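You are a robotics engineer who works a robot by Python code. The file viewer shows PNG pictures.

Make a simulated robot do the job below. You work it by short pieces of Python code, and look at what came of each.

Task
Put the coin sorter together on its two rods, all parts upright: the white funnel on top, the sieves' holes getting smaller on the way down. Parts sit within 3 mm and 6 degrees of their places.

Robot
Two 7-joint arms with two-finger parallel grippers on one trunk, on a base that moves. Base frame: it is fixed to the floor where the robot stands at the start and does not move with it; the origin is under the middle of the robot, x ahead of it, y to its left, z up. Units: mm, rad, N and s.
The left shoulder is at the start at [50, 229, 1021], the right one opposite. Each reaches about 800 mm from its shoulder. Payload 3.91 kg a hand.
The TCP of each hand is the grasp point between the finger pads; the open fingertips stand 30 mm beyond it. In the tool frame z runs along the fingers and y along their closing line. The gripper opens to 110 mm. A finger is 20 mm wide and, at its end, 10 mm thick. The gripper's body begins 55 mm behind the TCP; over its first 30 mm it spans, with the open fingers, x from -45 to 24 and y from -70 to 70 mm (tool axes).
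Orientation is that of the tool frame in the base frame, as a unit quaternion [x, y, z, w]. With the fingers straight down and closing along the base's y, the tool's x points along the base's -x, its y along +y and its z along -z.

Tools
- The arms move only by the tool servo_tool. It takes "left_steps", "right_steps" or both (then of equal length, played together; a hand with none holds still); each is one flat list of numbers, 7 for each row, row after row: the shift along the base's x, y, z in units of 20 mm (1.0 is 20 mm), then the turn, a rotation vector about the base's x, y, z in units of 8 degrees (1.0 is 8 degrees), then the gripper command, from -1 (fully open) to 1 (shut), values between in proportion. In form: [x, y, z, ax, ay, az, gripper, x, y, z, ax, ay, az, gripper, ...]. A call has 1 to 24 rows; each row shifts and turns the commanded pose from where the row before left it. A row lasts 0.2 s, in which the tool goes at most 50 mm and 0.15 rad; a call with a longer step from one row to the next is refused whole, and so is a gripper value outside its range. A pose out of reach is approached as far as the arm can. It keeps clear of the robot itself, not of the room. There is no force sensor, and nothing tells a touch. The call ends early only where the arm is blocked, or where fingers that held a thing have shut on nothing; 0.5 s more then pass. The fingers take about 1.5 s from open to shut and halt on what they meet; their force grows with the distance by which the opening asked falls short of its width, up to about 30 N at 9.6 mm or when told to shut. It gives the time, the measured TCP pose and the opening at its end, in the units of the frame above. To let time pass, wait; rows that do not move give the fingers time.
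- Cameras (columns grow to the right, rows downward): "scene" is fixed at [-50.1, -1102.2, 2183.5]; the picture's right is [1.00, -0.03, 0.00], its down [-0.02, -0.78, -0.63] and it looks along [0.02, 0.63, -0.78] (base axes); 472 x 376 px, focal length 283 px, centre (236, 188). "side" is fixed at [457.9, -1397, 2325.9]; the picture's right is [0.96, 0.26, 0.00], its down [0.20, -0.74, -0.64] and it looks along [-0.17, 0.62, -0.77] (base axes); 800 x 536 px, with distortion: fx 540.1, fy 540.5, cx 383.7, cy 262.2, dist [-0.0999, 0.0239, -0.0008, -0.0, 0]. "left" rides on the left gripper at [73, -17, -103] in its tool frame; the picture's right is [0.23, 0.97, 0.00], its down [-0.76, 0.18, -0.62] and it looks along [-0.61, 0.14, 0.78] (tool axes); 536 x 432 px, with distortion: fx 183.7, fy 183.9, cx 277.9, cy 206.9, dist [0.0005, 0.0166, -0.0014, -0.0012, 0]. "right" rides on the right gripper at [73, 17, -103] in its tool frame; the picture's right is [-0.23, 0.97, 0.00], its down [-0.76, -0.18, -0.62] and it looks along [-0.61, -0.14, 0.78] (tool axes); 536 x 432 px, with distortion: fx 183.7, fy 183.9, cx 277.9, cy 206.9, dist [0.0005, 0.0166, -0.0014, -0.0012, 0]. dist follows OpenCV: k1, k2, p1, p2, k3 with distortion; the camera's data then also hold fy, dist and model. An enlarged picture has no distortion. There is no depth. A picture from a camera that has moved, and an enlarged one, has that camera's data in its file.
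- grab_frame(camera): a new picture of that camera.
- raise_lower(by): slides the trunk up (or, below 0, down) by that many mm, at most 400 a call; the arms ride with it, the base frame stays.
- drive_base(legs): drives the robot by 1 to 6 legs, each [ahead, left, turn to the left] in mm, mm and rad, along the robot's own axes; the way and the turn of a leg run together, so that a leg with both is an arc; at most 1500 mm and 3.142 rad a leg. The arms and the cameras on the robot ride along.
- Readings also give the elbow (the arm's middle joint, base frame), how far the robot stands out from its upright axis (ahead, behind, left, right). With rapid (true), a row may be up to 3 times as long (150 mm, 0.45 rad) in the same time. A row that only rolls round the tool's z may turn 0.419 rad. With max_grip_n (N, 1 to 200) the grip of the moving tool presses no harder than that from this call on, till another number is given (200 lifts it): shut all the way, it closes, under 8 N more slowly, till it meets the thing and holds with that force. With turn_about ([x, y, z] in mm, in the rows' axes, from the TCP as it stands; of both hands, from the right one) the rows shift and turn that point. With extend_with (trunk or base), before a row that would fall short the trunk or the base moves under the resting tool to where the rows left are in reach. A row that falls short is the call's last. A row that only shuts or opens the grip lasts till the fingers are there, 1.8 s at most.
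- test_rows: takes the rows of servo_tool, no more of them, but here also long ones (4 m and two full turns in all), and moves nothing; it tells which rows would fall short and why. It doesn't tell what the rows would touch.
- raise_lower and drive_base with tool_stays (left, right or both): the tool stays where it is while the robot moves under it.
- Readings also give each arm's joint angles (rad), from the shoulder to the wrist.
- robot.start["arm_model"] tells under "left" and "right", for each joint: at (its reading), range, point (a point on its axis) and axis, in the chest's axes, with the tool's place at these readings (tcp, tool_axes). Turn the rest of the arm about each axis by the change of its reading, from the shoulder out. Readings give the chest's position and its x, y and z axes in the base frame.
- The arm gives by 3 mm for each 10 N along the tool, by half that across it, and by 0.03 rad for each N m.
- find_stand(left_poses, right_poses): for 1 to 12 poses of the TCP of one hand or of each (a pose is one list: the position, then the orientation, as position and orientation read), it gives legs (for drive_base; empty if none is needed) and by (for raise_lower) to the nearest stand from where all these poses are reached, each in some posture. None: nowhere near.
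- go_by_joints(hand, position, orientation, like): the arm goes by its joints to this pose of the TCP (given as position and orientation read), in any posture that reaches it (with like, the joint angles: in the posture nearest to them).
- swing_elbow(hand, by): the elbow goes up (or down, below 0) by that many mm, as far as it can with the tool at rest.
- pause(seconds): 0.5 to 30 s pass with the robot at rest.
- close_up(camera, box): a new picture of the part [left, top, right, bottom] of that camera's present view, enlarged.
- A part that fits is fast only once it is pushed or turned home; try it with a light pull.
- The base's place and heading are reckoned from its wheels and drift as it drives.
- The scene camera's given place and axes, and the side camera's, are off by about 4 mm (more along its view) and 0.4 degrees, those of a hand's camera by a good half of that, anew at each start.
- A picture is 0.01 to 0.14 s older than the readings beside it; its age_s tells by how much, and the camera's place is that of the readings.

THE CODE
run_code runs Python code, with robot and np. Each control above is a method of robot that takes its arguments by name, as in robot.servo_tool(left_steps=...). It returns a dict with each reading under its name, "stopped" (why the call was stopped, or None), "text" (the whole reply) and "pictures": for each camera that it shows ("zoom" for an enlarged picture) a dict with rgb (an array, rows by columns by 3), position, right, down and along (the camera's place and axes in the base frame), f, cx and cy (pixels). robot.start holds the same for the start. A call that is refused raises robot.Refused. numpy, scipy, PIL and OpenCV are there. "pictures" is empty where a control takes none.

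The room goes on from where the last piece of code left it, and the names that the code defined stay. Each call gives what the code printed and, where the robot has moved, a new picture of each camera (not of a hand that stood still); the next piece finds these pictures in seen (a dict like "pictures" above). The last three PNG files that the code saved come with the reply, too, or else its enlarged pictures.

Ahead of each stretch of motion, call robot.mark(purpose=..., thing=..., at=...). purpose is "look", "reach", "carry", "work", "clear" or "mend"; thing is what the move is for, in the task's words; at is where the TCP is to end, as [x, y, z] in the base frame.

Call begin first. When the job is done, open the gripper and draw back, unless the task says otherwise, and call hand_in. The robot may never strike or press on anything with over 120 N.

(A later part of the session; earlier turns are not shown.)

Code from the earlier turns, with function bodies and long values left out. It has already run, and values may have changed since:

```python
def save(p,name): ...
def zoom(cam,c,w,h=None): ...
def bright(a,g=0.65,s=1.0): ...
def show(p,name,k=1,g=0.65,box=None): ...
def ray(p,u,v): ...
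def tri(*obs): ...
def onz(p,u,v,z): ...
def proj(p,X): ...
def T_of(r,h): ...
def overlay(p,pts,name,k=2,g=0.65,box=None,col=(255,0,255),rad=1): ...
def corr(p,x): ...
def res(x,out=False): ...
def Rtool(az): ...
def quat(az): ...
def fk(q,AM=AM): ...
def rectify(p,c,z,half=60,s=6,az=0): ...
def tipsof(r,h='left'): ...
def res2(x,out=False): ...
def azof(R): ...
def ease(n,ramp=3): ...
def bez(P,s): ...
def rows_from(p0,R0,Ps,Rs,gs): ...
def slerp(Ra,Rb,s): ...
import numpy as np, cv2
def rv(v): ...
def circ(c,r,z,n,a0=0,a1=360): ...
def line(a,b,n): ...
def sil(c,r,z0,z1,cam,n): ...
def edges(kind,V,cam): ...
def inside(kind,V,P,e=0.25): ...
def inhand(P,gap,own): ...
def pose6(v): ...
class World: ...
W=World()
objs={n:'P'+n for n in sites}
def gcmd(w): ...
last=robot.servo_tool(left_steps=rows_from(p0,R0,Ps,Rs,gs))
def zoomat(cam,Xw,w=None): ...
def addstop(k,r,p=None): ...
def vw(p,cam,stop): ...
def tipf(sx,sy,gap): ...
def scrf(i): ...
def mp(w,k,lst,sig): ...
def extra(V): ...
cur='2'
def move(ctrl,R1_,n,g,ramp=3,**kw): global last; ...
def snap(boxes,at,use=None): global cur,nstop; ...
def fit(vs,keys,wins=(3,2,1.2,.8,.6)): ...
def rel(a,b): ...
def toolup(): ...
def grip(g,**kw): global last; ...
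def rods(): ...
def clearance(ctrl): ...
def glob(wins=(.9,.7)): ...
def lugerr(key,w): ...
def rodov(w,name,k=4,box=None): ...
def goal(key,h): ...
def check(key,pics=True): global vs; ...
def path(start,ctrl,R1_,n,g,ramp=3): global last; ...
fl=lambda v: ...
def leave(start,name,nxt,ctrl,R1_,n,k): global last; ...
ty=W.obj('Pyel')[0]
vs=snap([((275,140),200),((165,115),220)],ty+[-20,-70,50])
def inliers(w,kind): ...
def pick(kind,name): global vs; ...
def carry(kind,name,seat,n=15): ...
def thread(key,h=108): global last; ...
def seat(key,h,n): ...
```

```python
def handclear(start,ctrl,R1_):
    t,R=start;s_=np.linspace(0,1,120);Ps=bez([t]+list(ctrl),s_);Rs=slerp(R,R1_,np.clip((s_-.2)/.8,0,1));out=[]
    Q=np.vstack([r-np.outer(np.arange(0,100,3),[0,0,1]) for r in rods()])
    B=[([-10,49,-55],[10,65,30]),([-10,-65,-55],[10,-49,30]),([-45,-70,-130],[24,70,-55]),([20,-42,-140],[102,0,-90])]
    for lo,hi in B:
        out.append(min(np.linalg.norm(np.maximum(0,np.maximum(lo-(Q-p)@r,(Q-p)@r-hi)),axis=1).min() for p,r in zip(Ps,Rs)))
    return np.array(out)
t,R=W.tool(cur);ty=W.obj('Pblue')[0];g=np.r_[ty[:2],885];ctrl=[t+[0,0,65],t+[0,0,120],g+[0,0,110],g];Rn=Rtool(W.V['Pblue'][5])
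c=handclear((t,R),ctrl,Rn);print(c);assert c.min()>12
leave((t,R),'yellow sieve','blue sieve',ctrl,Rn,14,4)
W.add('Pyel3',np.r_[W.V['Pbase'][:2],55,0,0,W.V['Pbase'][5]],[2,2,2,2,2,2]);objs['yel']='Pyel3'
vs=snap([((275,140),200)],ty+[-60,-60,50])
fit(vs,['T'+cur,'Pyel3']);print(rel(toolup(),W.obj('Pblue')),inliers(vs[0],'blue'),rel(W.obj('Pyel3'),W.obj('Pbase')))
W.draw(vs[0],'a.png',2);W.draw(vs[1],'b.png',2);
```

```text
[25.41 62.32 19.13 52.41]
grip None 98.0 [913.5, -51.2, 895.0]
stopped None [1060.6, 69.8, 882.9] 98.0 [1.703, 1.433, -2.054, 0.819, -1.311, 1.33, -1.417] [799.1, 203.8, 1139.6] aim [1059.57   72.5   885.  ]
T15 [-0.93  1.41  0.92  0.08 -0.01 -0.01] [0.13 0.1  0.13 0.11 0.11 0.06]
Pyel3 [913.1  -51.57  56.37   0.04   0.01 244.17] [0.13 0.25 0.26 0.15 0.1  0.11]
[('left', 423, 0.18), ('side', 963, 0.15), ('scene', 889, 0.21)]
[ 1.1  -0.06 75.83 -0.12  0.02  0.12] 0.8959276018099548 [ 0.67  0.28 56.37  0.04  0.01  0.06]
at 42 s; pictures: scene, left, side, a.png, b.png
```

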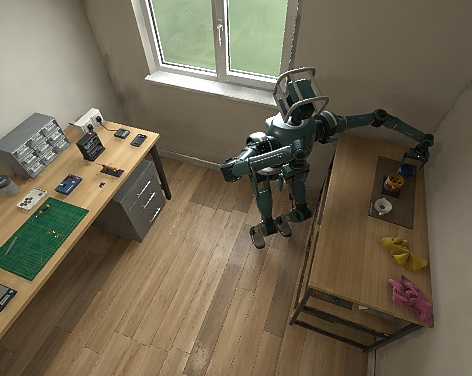

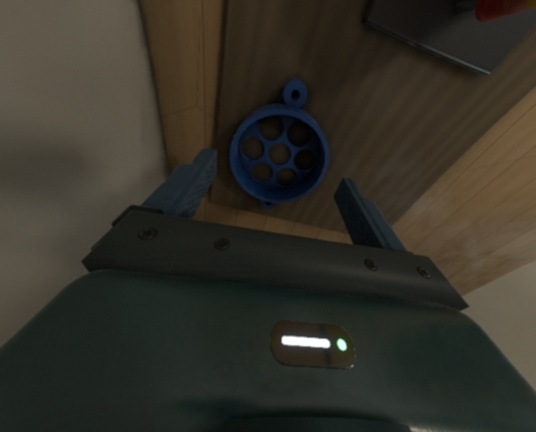

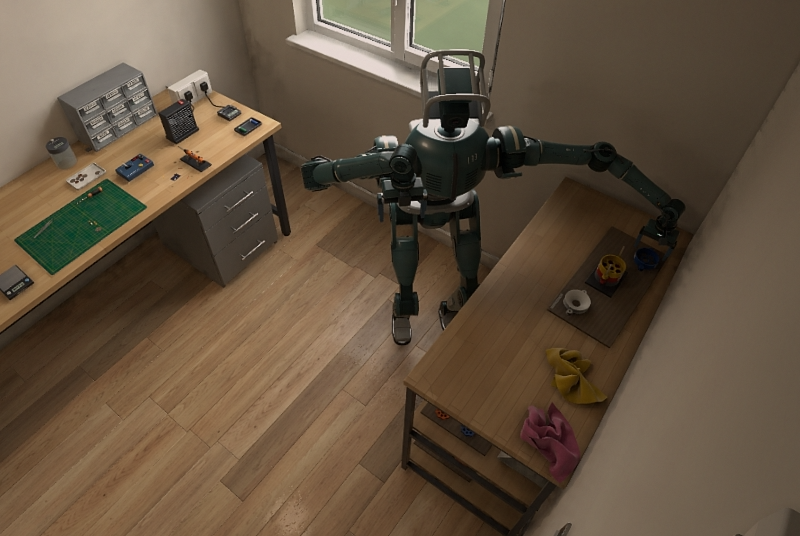

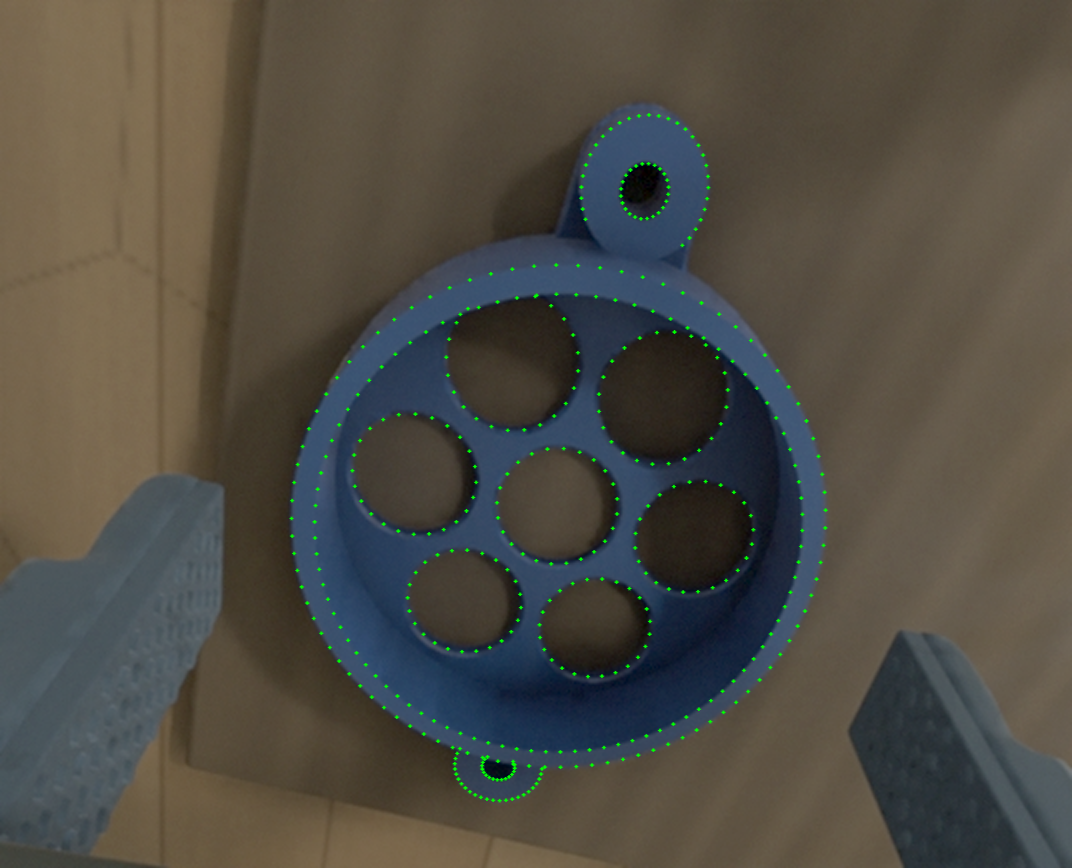

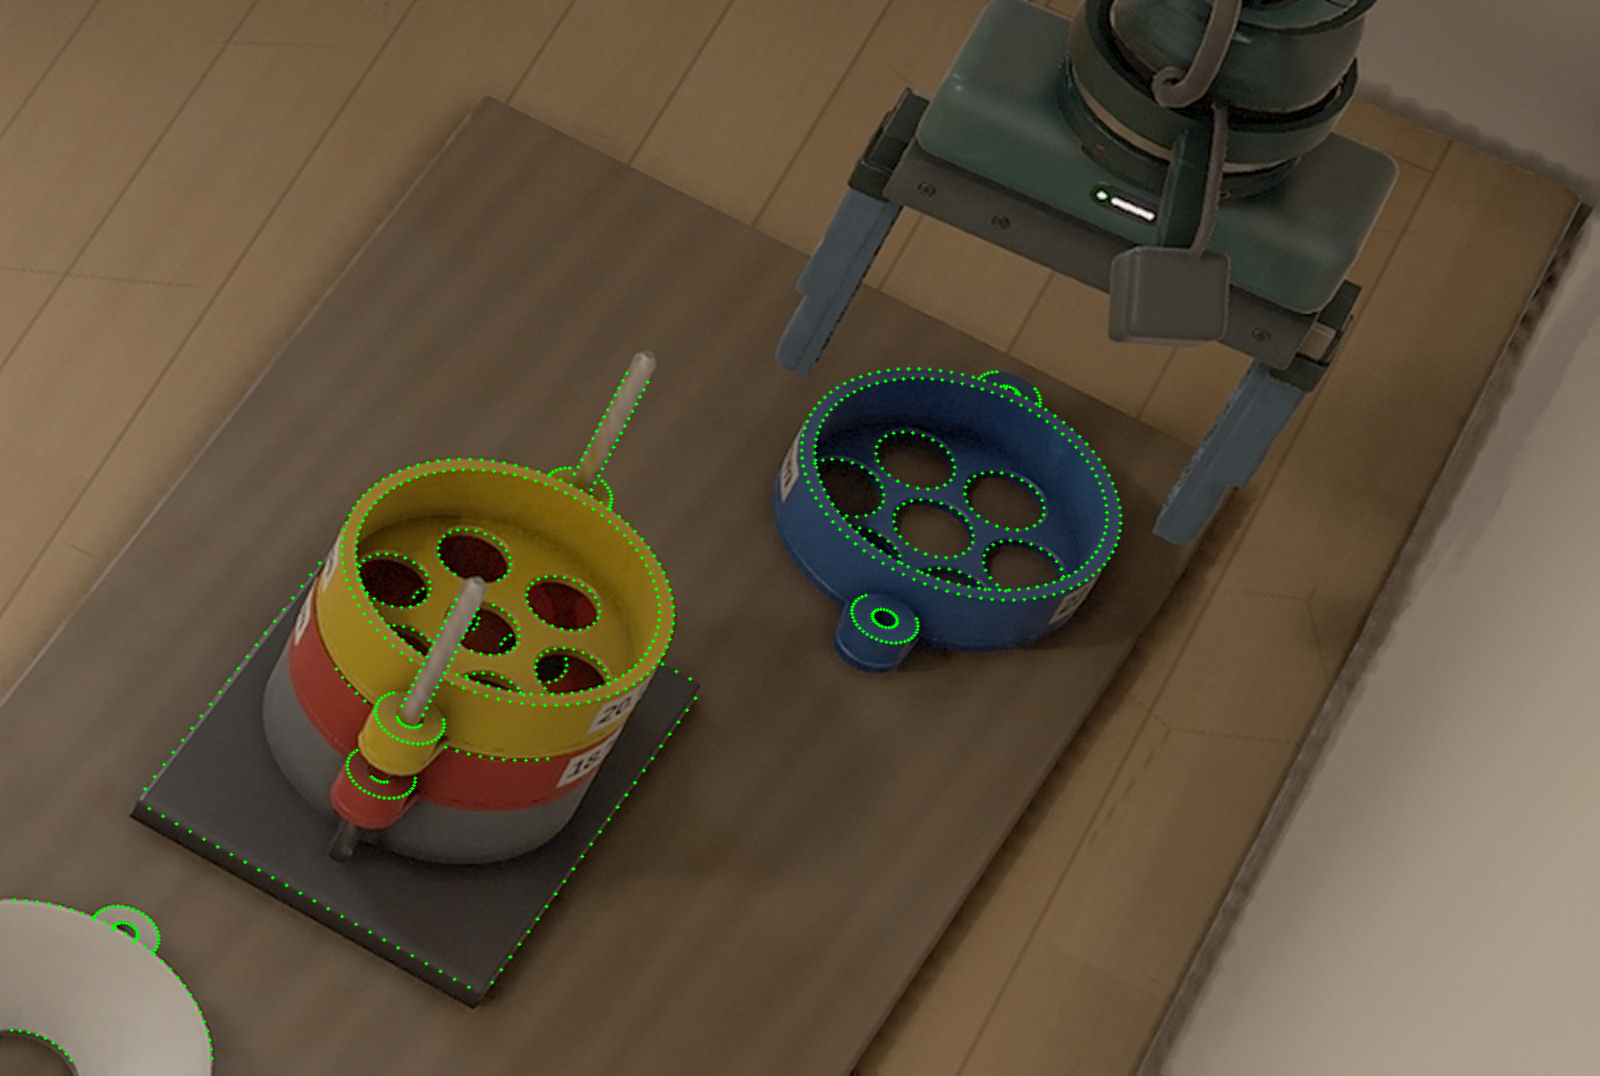

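```python
pick('blue','blue sieve');carry('blue','blue sieve',80)
```

```text
stopped None [1059.0, 73.0, 840.6] [-0.559, 0.829, 0.0, 0.0] 98.0 [1.543, 1.386, -2.075, 0.764, -1.173, 1.208, -1.461] [262.1, 105.1, 1141.4] aim [1059.57   72.5   841.82]
T16 [ 0.22  0.35  0.71  0.02 -0.07  0.07] [0.06 0.05 0.1  0.1  0.11 0.06]
[('left', 339, 0.2)]
[-0.9  -1.03 33.05 -0.07  0.02  0.14] 0.8808864265927978
clear 7.544241235614663
grip None 87.0 [1059.9, 72.3, 839.7]
stopped None [915.4, -50.6, 976.7] [-0.53, 0.848, -0.002, -0.003] 87.0 [1.833, 1.51, -1.773, 1.545, -1.552, 1.627, -0.803] [262.1, 105.2, 1141.4] aim [913.52 -50.03 976.86]
T17 [-1.06 -0.81  0.47  0.25 -0.05 -0.19] [0.08 0.1  0.13 0.05 0.04 0.06]
Gblue [  1.02   0.03 -32.92  -0.11  -0.04  -0.24] [0.05 0.04 0.1  0.11 0.09 0.05]
[('left', 519, 0.4), ('left', 326, 0.65), ('side', 753, 0.33), ('scene', 750, 0.2)]
rel [  0.41   0.63 136.27  -0.23  -0.13  -0.23] lugs [array([0.41, 0.42, 9.9 ]), array([0.41, 0.85, 9.65])]
at 48 s; pictures: scene, left, side, c.png, a.png, b.png
```

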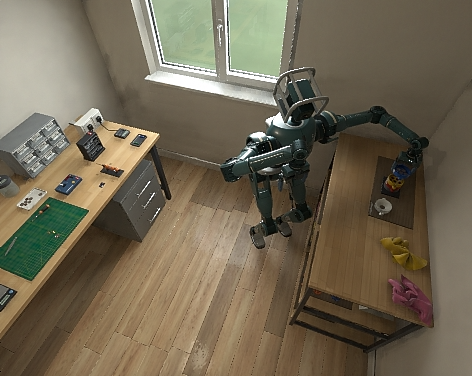

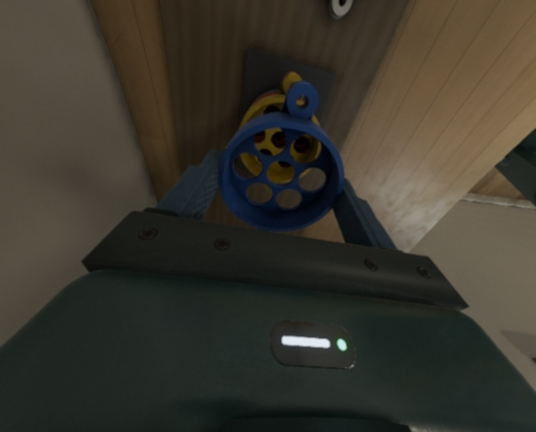

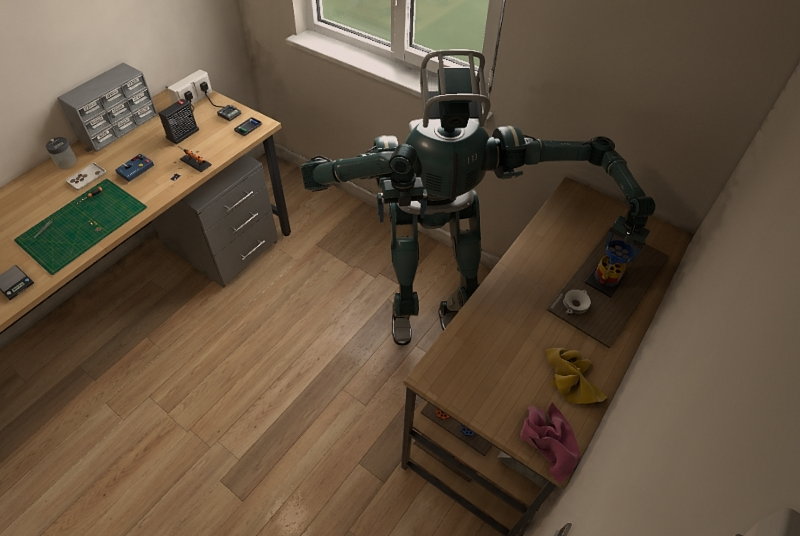

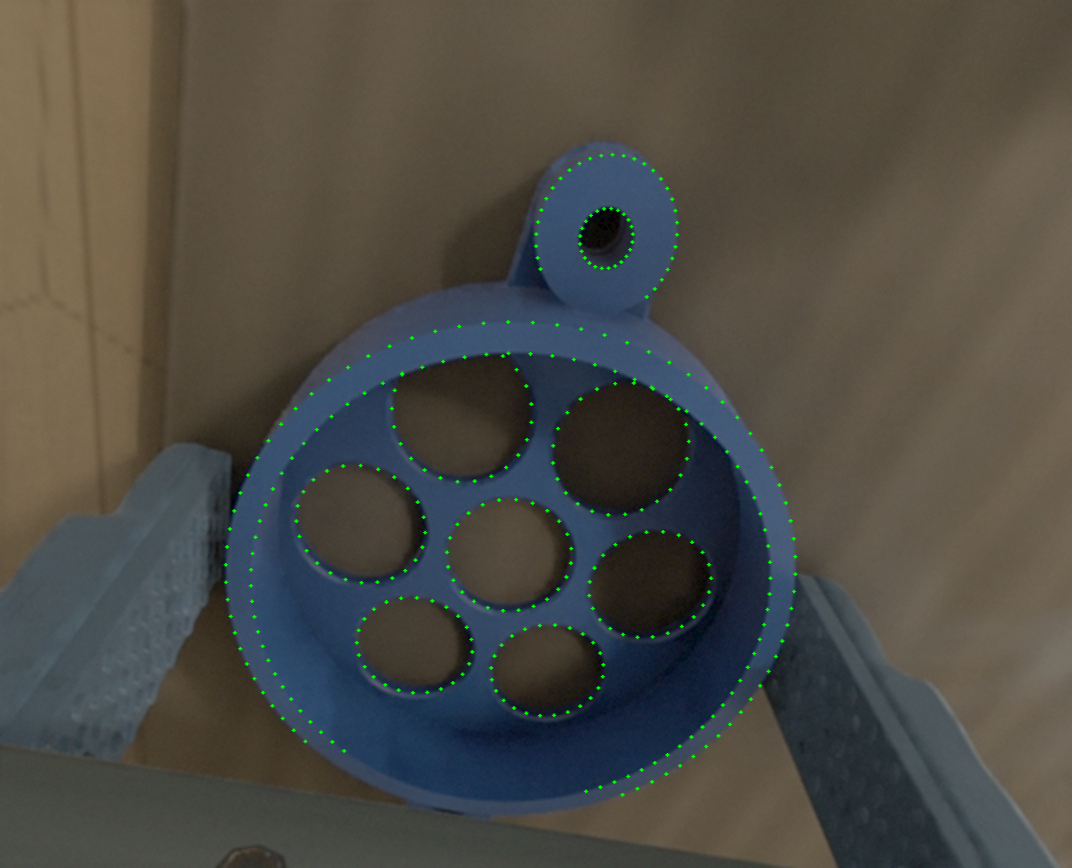

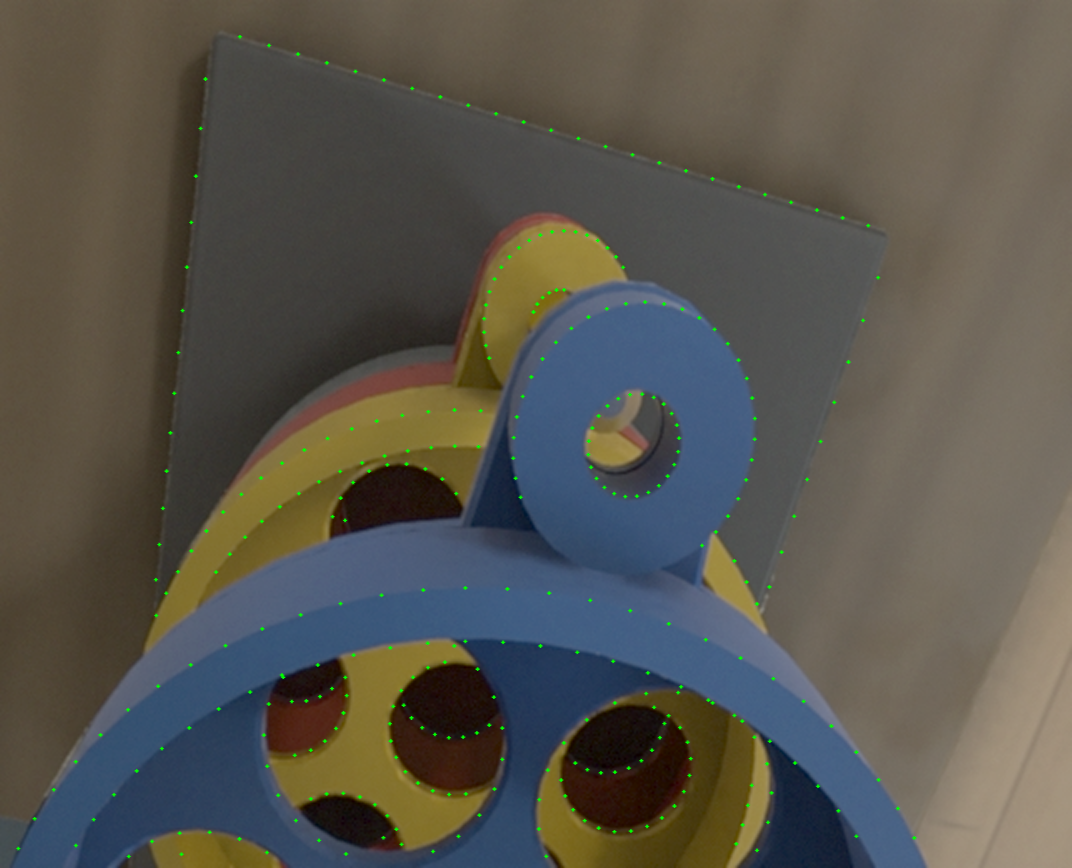

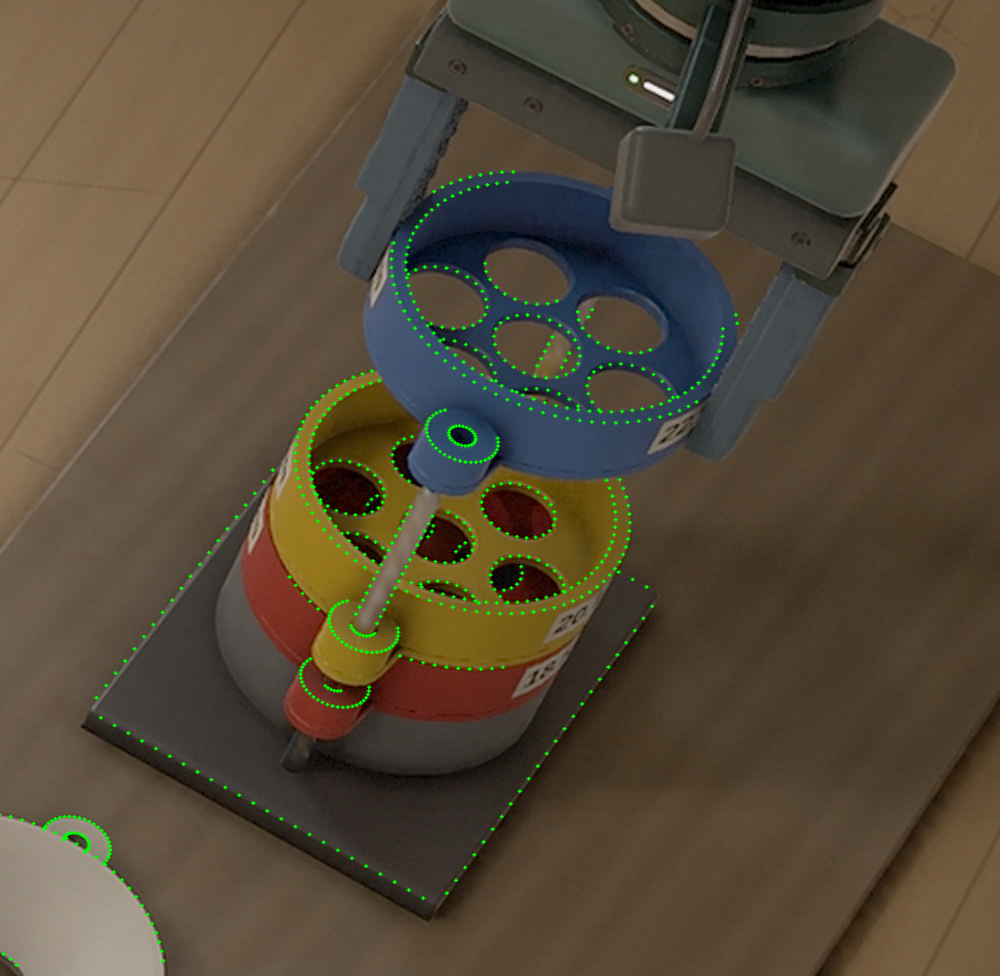

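```python
thread('Gblue');seat('Gblue',79.0,6)
```

```text
None [914.1, -50.9, 949.0] [913.48 -49.91 948.74]
T18 [-0.87  0.09  0.83  0.25 -0.15  0.02] [0.08 0.08 0.11 0.04 0.05 0.05]
Gblue [  0.93  -0.02 -32.89  -0.15   0.2   -0.24] [0.05 0.05 0.09 0.11 0.09 0.05]
[('left', 491, 0.34), ('left', 275, 0.46), ('side', 666, 0.35), ('scene', 673, 0.21)]
rel [  0.75  -0.27 108.77   0.32   0.29  -0.14] lugs [array([  0.75,  -0.4 , -18.  ]), array([  0.75,  -0.14, -17.46])]
slip [-0.09 -0.05  0.03 -0.04  0.24  0.01]
stopped None [915.8, -49.6, 920.6] [-0.532, 0.847, -0.003, -0.003] 87.0 [1.717, 1.508, -1.826, 1.545, -1.555, 1.457, -0.801] [262.1, 105.6, 1142.2] aim [913.52 -49.87 919.71]
T19 [-1.58  0.43 -0.1   0.16  0.02  0.04] [0.05 0.07 0.1  0.05 0.04 0.06]
Gblue [  0.87  -0.1  -32.81  -0.21   0.33  -0.18] [0.05 0.04 0.09 0.11 0.08 0.06]
[('left', 453, 0.31), ('left', 238, 0.44), ('side', 500, 0.34), ('scene', 516, 0.26)]
rel [-0.62  0.3  79.78 -0.1   0.06  0.03] lugs [array([ -0.62,   0.33, -46.77]), array([ -0.62,   0.28, -46.66])]
at 52 s; pictures: scene, left, side, a.png, b.png
```

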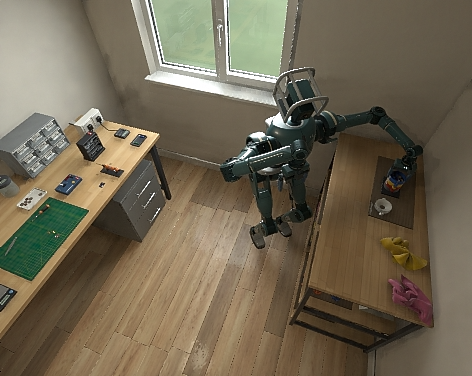

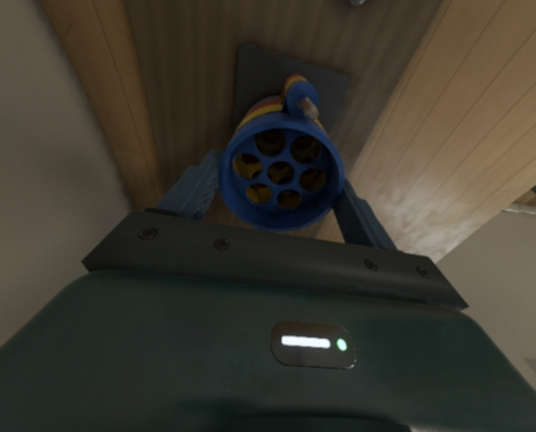

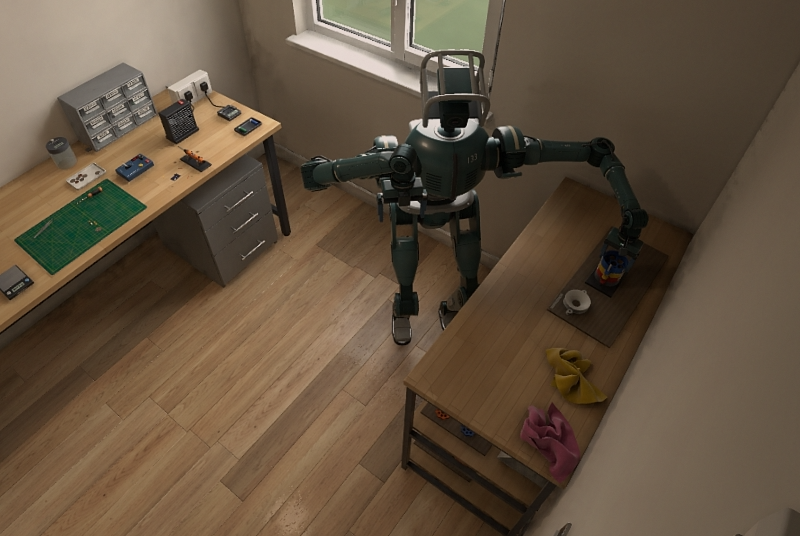

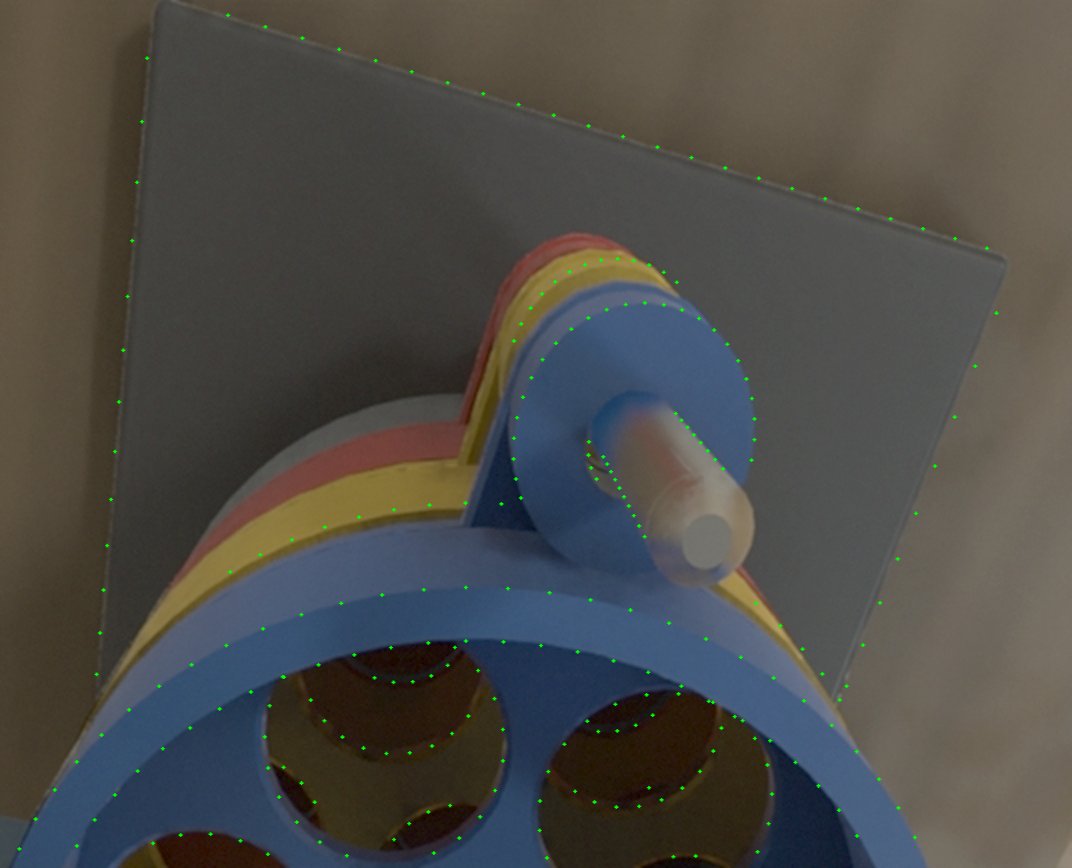

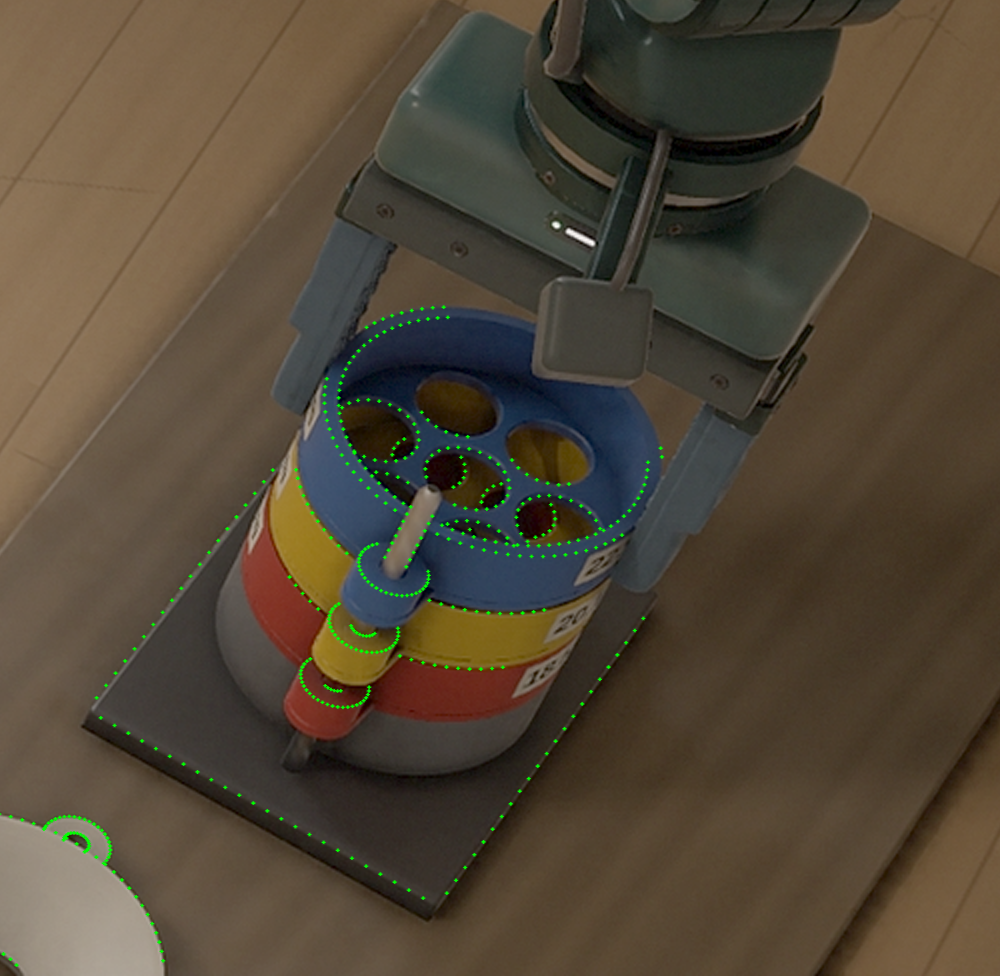

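```python
t,R=W.tool(cur);ty=W.obj('Pwhite')[0];g=np.r_[ty[:2],882];ctrl=[t+[0,0,55],t+[0,0,100],g+[0,0,115],g];Rn=Rtool(W.V['Pwhite'][5])
c=handclear((t,R),ctrl,Rn);print(c);assert c.min()>12
Ps=bez([t]+ctrl,np.linspace(0,1,100));tb_,Rb=W.obj('Pbase');Q=circ((0,0),44,103,90)[0]@Rb.T+tb_
lo,hi=np.array([-10,-65,-55]),np.array([10,-49,30]);c=min(np.linalg.norm(np.maximum(0,np.maximum(lo-(Q-p)@R,(Q-p)@R-hi)),axis=1).min() for p in Ps);print(c);assert c>3.5
leave((t,R),'blue sieve','white funnel',ctrl,Rn,14,4)
W.add('Pblue3',np.r_[W.V['Pbase'][:2],80,0,0,W.V['Pbase'][5]],[2,2,2,2,2,2]);objs['blue']='Pblue3'
vs=snap([((275,140),200)],ty+[50,70,50])
fit(vs,['T'+cur,'Pblue3']);print(rel(toolup(),W.obj('Pwhite')),inliers(vs[0],'white'),rel(W.obj('Pblue3'),W.obj('Pbase')))
W.draw(vs[0],'a.png',2);W.draw(vs[1],'b.png',2)
tw,Rw=W.obj('Pwhite');P=np.vstack([circ((0,0),44,z,50,-110,110)[0] for z in(-1,2.2)])@Rw.T+tw
q=W.pic(W.views[1]);overlay(q,P,'c.png',6,box=[160,230,360,380])
```

```text
[59.24 43.37 41.32 76.35]
5.294280141558673
grip None 98.1 [916.5, -49.6, 918.5]
stopped None [808.8, -193.7, 880.5] 98.1 [1.59, 1.101, -1.822, 1.534, -1.552, 1.333, -0.405] [799.9, 100.1, 1139.5] aim [ 807.87 -194.4   882.  ]
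T20 [-0.5  -0.04  1.44  0.02 -0.    0.02] [0.15 0.13 0.15 0.12 0.13 0.06]
Pblue3 [913.45 -50.83  80.3   -0.07   0.02 244.28] [0.28 0.65 0.68 0.43 0.31 0.26]
[('left', 224, 0.1), ('side', 339, 0.18), ('scene', 208, 0.1)]
[-0.92 -0.09 74.01 -0.08 -0.24  0.3 ] 0.9298245614035088 [-0.16  0.28 80.3  -0.07  0.02  0.17]
at 56 s; pictures: scene, left, side, a.png, b.png, c.png
```

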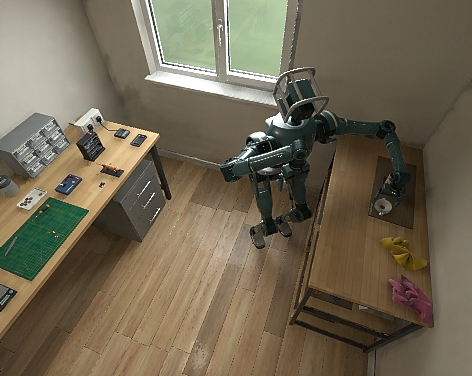

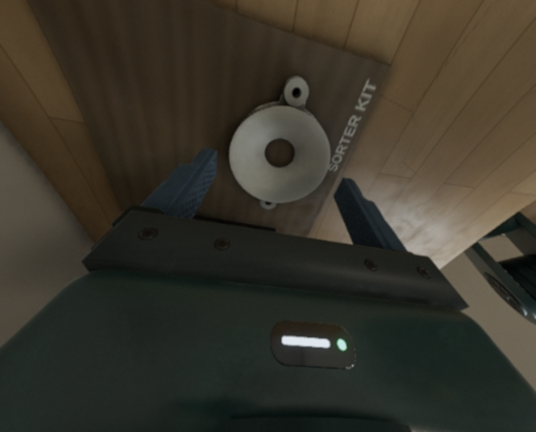

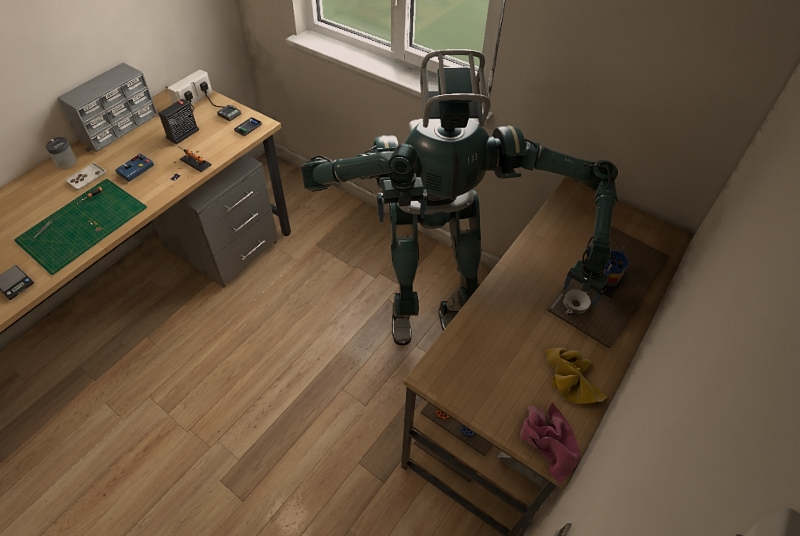

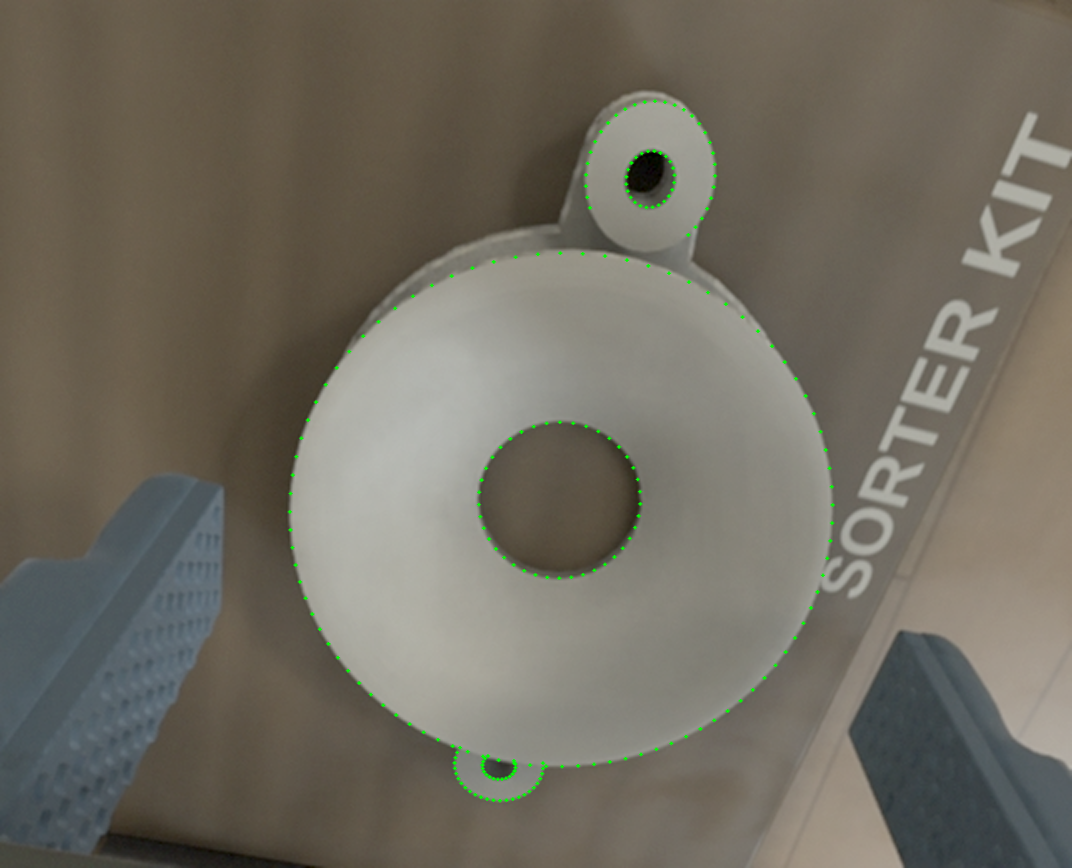

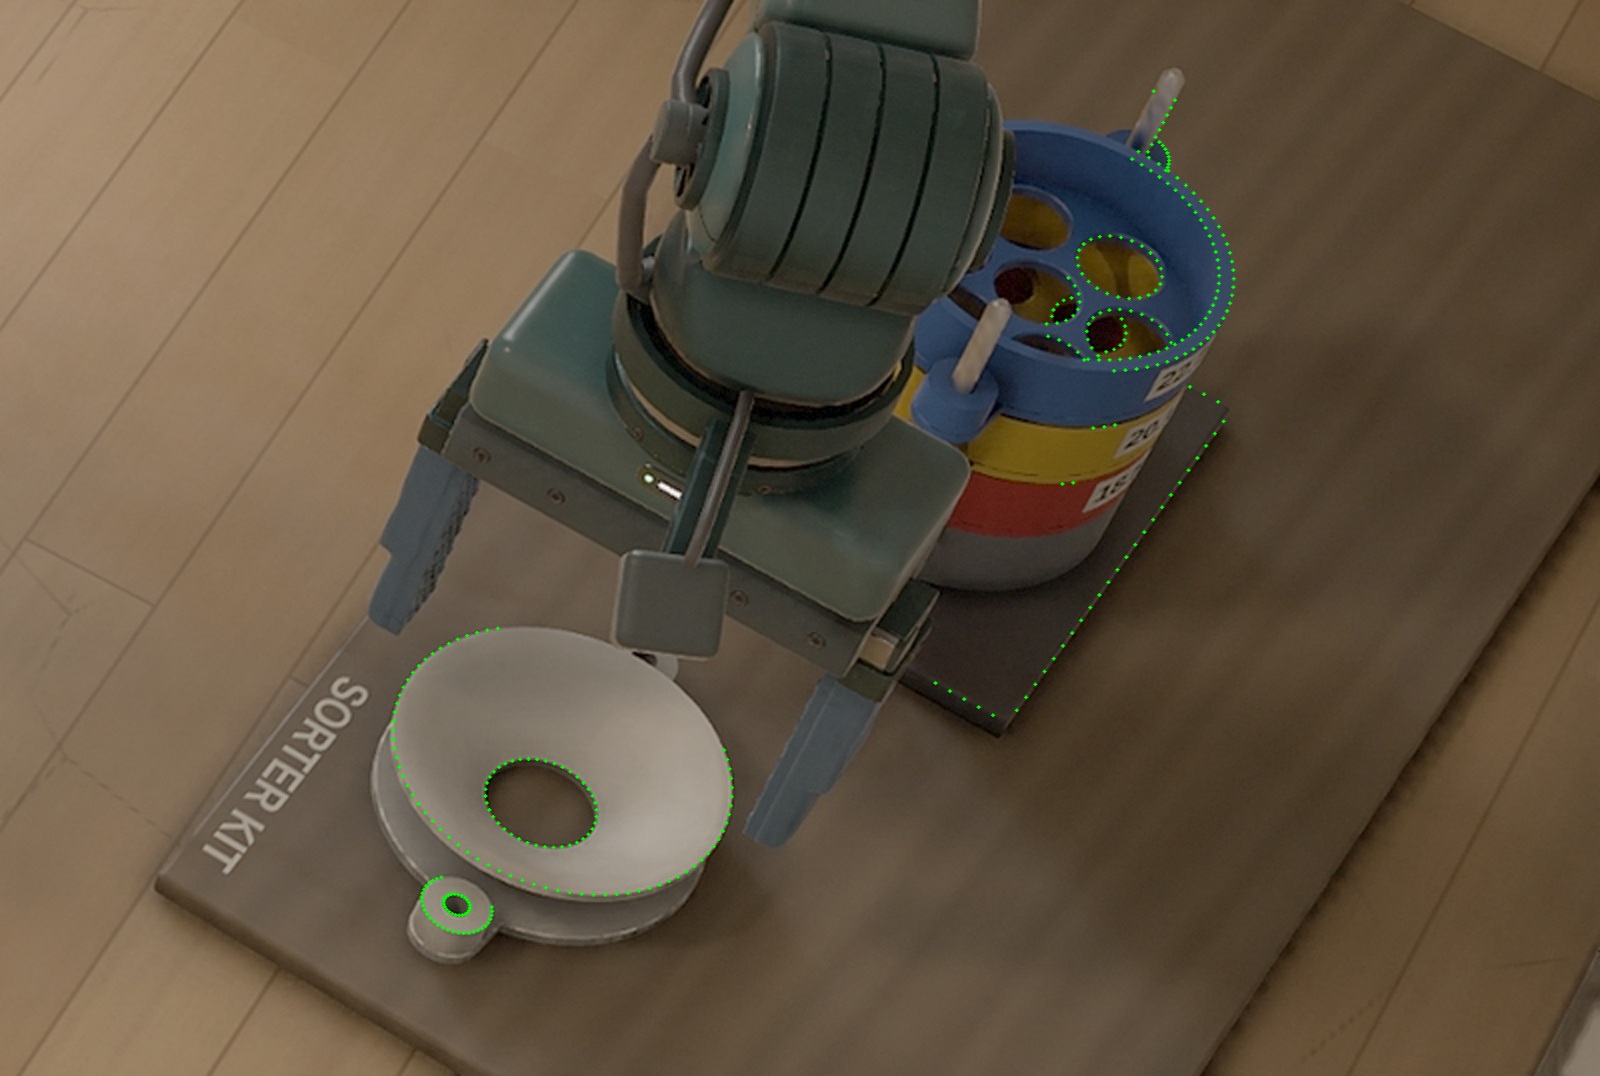

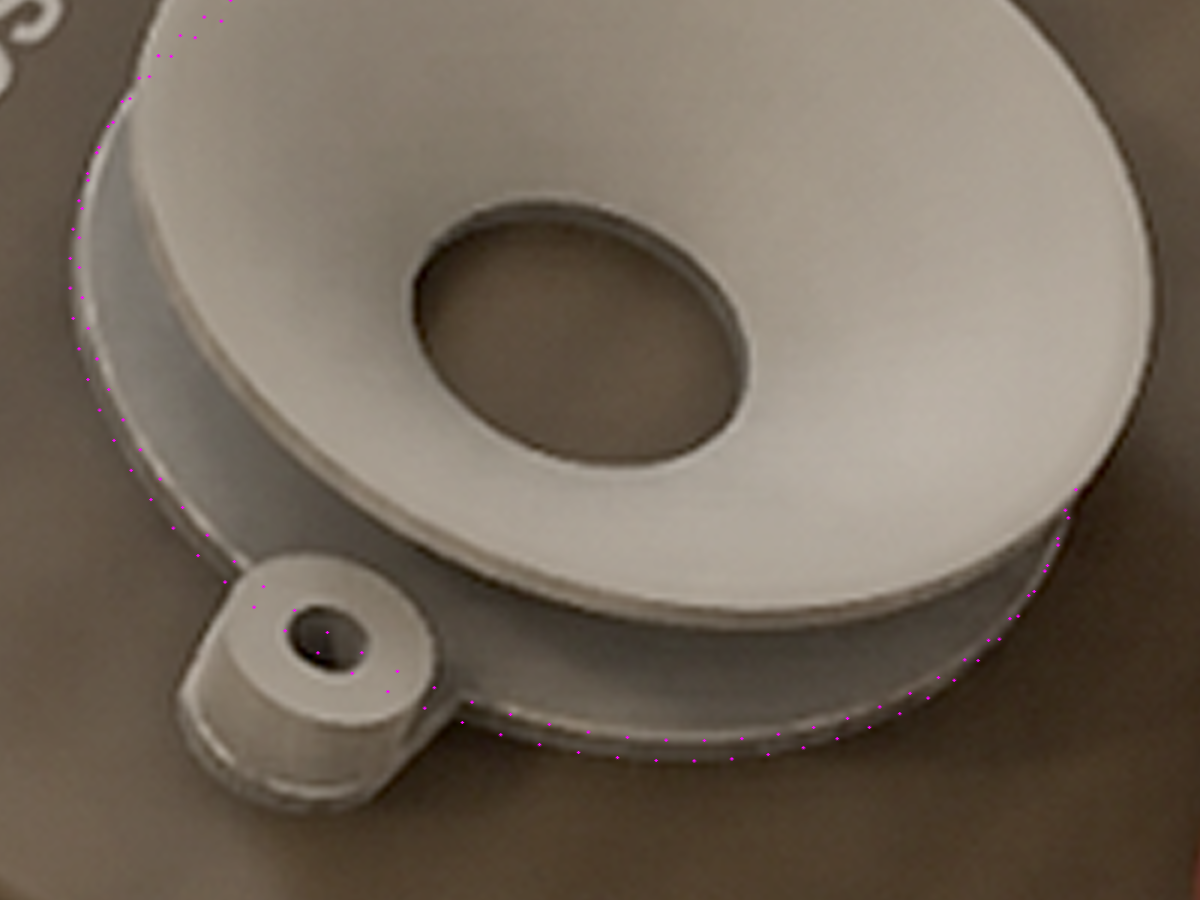

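```python
g=W.obj('Pwhite')[0]+[0,0,30.2];t,R=W.tool(cur)
robot.mark(purpose='reach',thing='white funnel',at=fl(g))
move([np.r_[g[:2],t[2]-8],g],Rtool(W.V['Pwhite'][5]),7,gcmd(98),ramp=3)
vs=snap([((285,145),240)],g);fit(vs[:1],['T'+cur]);e=rel(toolup(),W.obj('Pwhite'));q=inliers(vs[0],'white');print(e,q)
W.draw(vs[0],'c.png',2)
assert q>.6 and abs(e[:2]).max()<2 and 29<e[2]<31.3
carry('white','white funnel',104)
```

```text
stopped None [808.5, -194.7, 837.1] [-0.527, 0.85, 0.002, 0.001] 97.8 [1.503, 1.061, -1.84, 1.48, -1.574, 1.246, -0.421] [262.6, 104.4, 1143.6] aim [ 807.87 -194.4   838.02]
T21 [-0.3  -0.21  1.2   0.06 -0.04  0.  ] [0.07 0.06 0.14 0.12 0.13 0.08]
[('left', 156, 0.15)]
[ 0.67  0.12 30.35 -0.11  0.31 -0.24] 0.9375
clear 4.845830534195329
Traceback (most recent call last):
  File "code34", line 7, in <module>
    carry('white','white funnel',104)
    ~~~~~^^^^^^^^^^^^^^^^^^^^^^^^^^^^
  File "code28", line 16, in carry
    ctrl=[t+[0,0,130],t+[0,0,195],g+d*35+[0,0,34],g];print('clear',clearance(ctrl));assert clearance(ctrl)>7
                                                                                           ^^^^^^^^^^^^^^^^^
AssertionError
at 58 s; pictures: scene, left, side, c.png
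```

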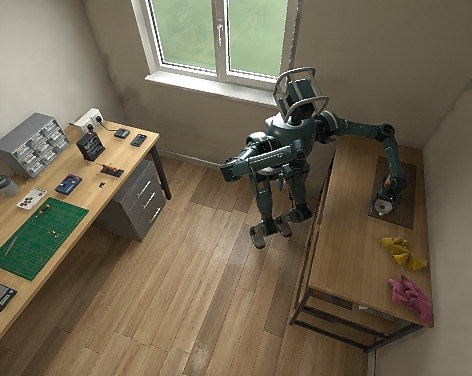

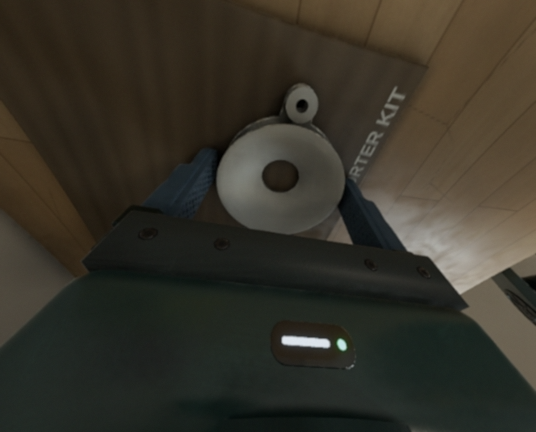

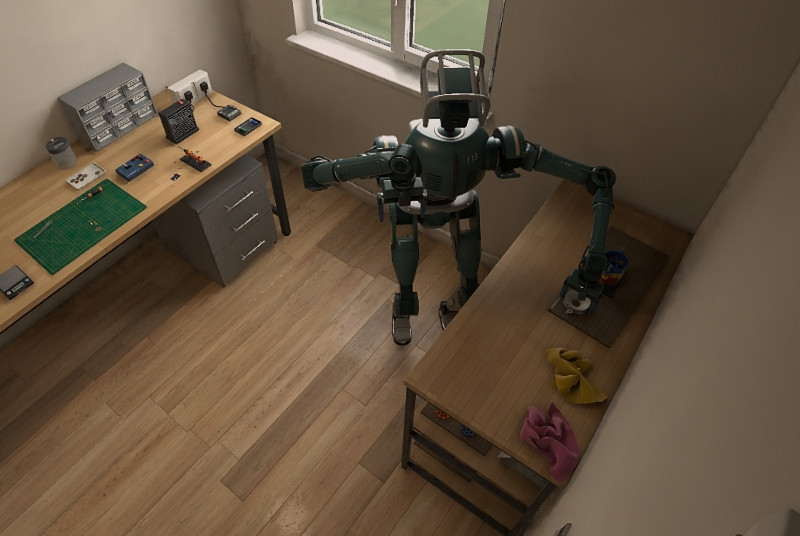

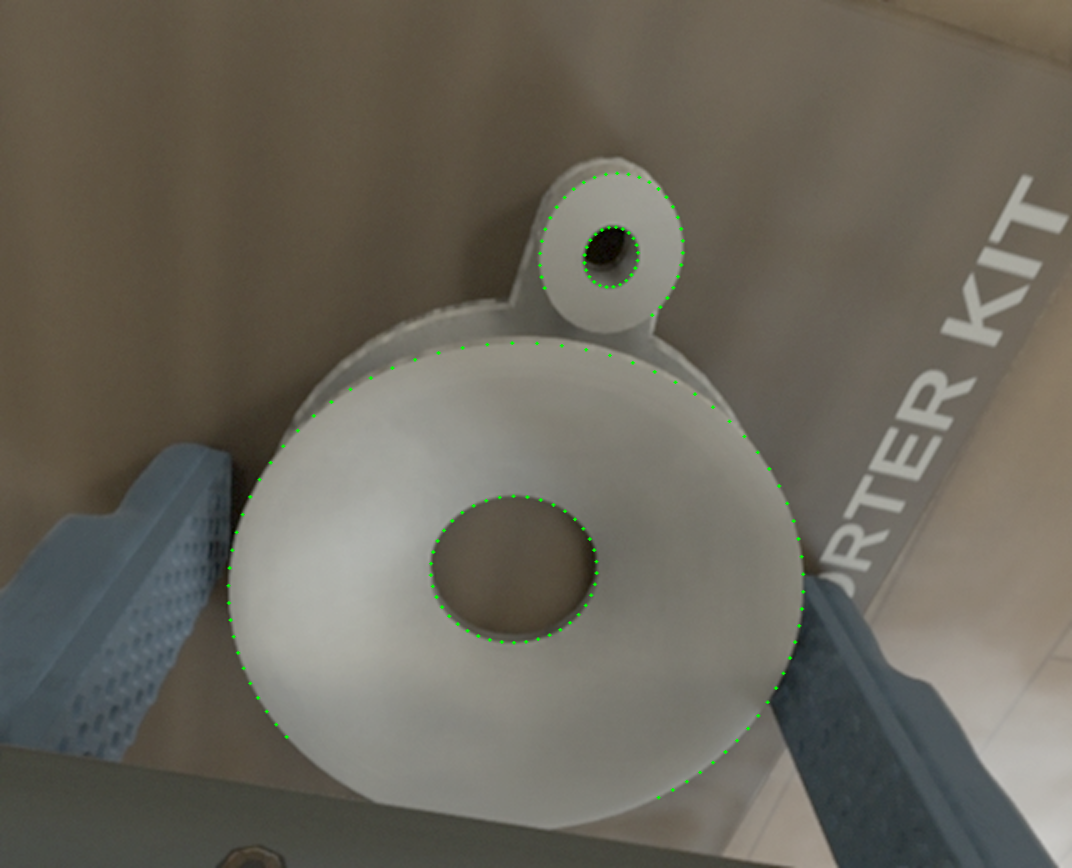

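```python
key='Gwhite';t,R=W.tool(cur);g,Rg=goal(key,137.5);d=(t-g)*[1,1,0];d/=np.linalg.norm(d)
ctrl=[t+[0,0,130],t+[0,0,198],g+d*35+[0,0,34],g];print('clear',clearance(ctrl));assert clearance(ctrl)>6
grip(1,max_grip_n=20);assert 83<last['left_finger_gap']<90
robot.mark(purpose='carry',thing='white funnel',at=fl(goal(key,104)[0]))
move(ctrl,Rg,15,1);objs['white']=key
check(key)
```

```text
clear 6.3458305339378285
grip None 87.2 [808.1, -195.3, 838.5]
stopped None [913.2, -49.8, 972.2] [-0.528, 0.849, 0.0, 0.001] 87.2 [1.768, 1.51, -1.714, 1.553, -1.562, 1.627, -0.801] [262.6, 105.4, 1141.7] aim [912.84 -51.45 975.66]
T22 [-0.9  -0.07  0.94  0.32 -0.11 -0.03] [0.09 0.09 0.18 0.04 0.04 0.06]
Gwhite [ -0.43  -0.02 -30.1   -0.23  -0.41   0.25] [0.06 0.07 0.14 0.2  0.13 0.07]
[('left', 265, 0.32), ('left', 185, 0.52), ('side', 519, 0.31), ('scene', 523, 0.26)]
rel [ -1.21  -0.56 135.18  -0.23   0.09  -0.01] lugs [array([-1.21, -0.56,  8.59]), array([-1.21, -0.55,  8.76])]
at 62 s; pictures: scene, left, side, a.png, b.png
```

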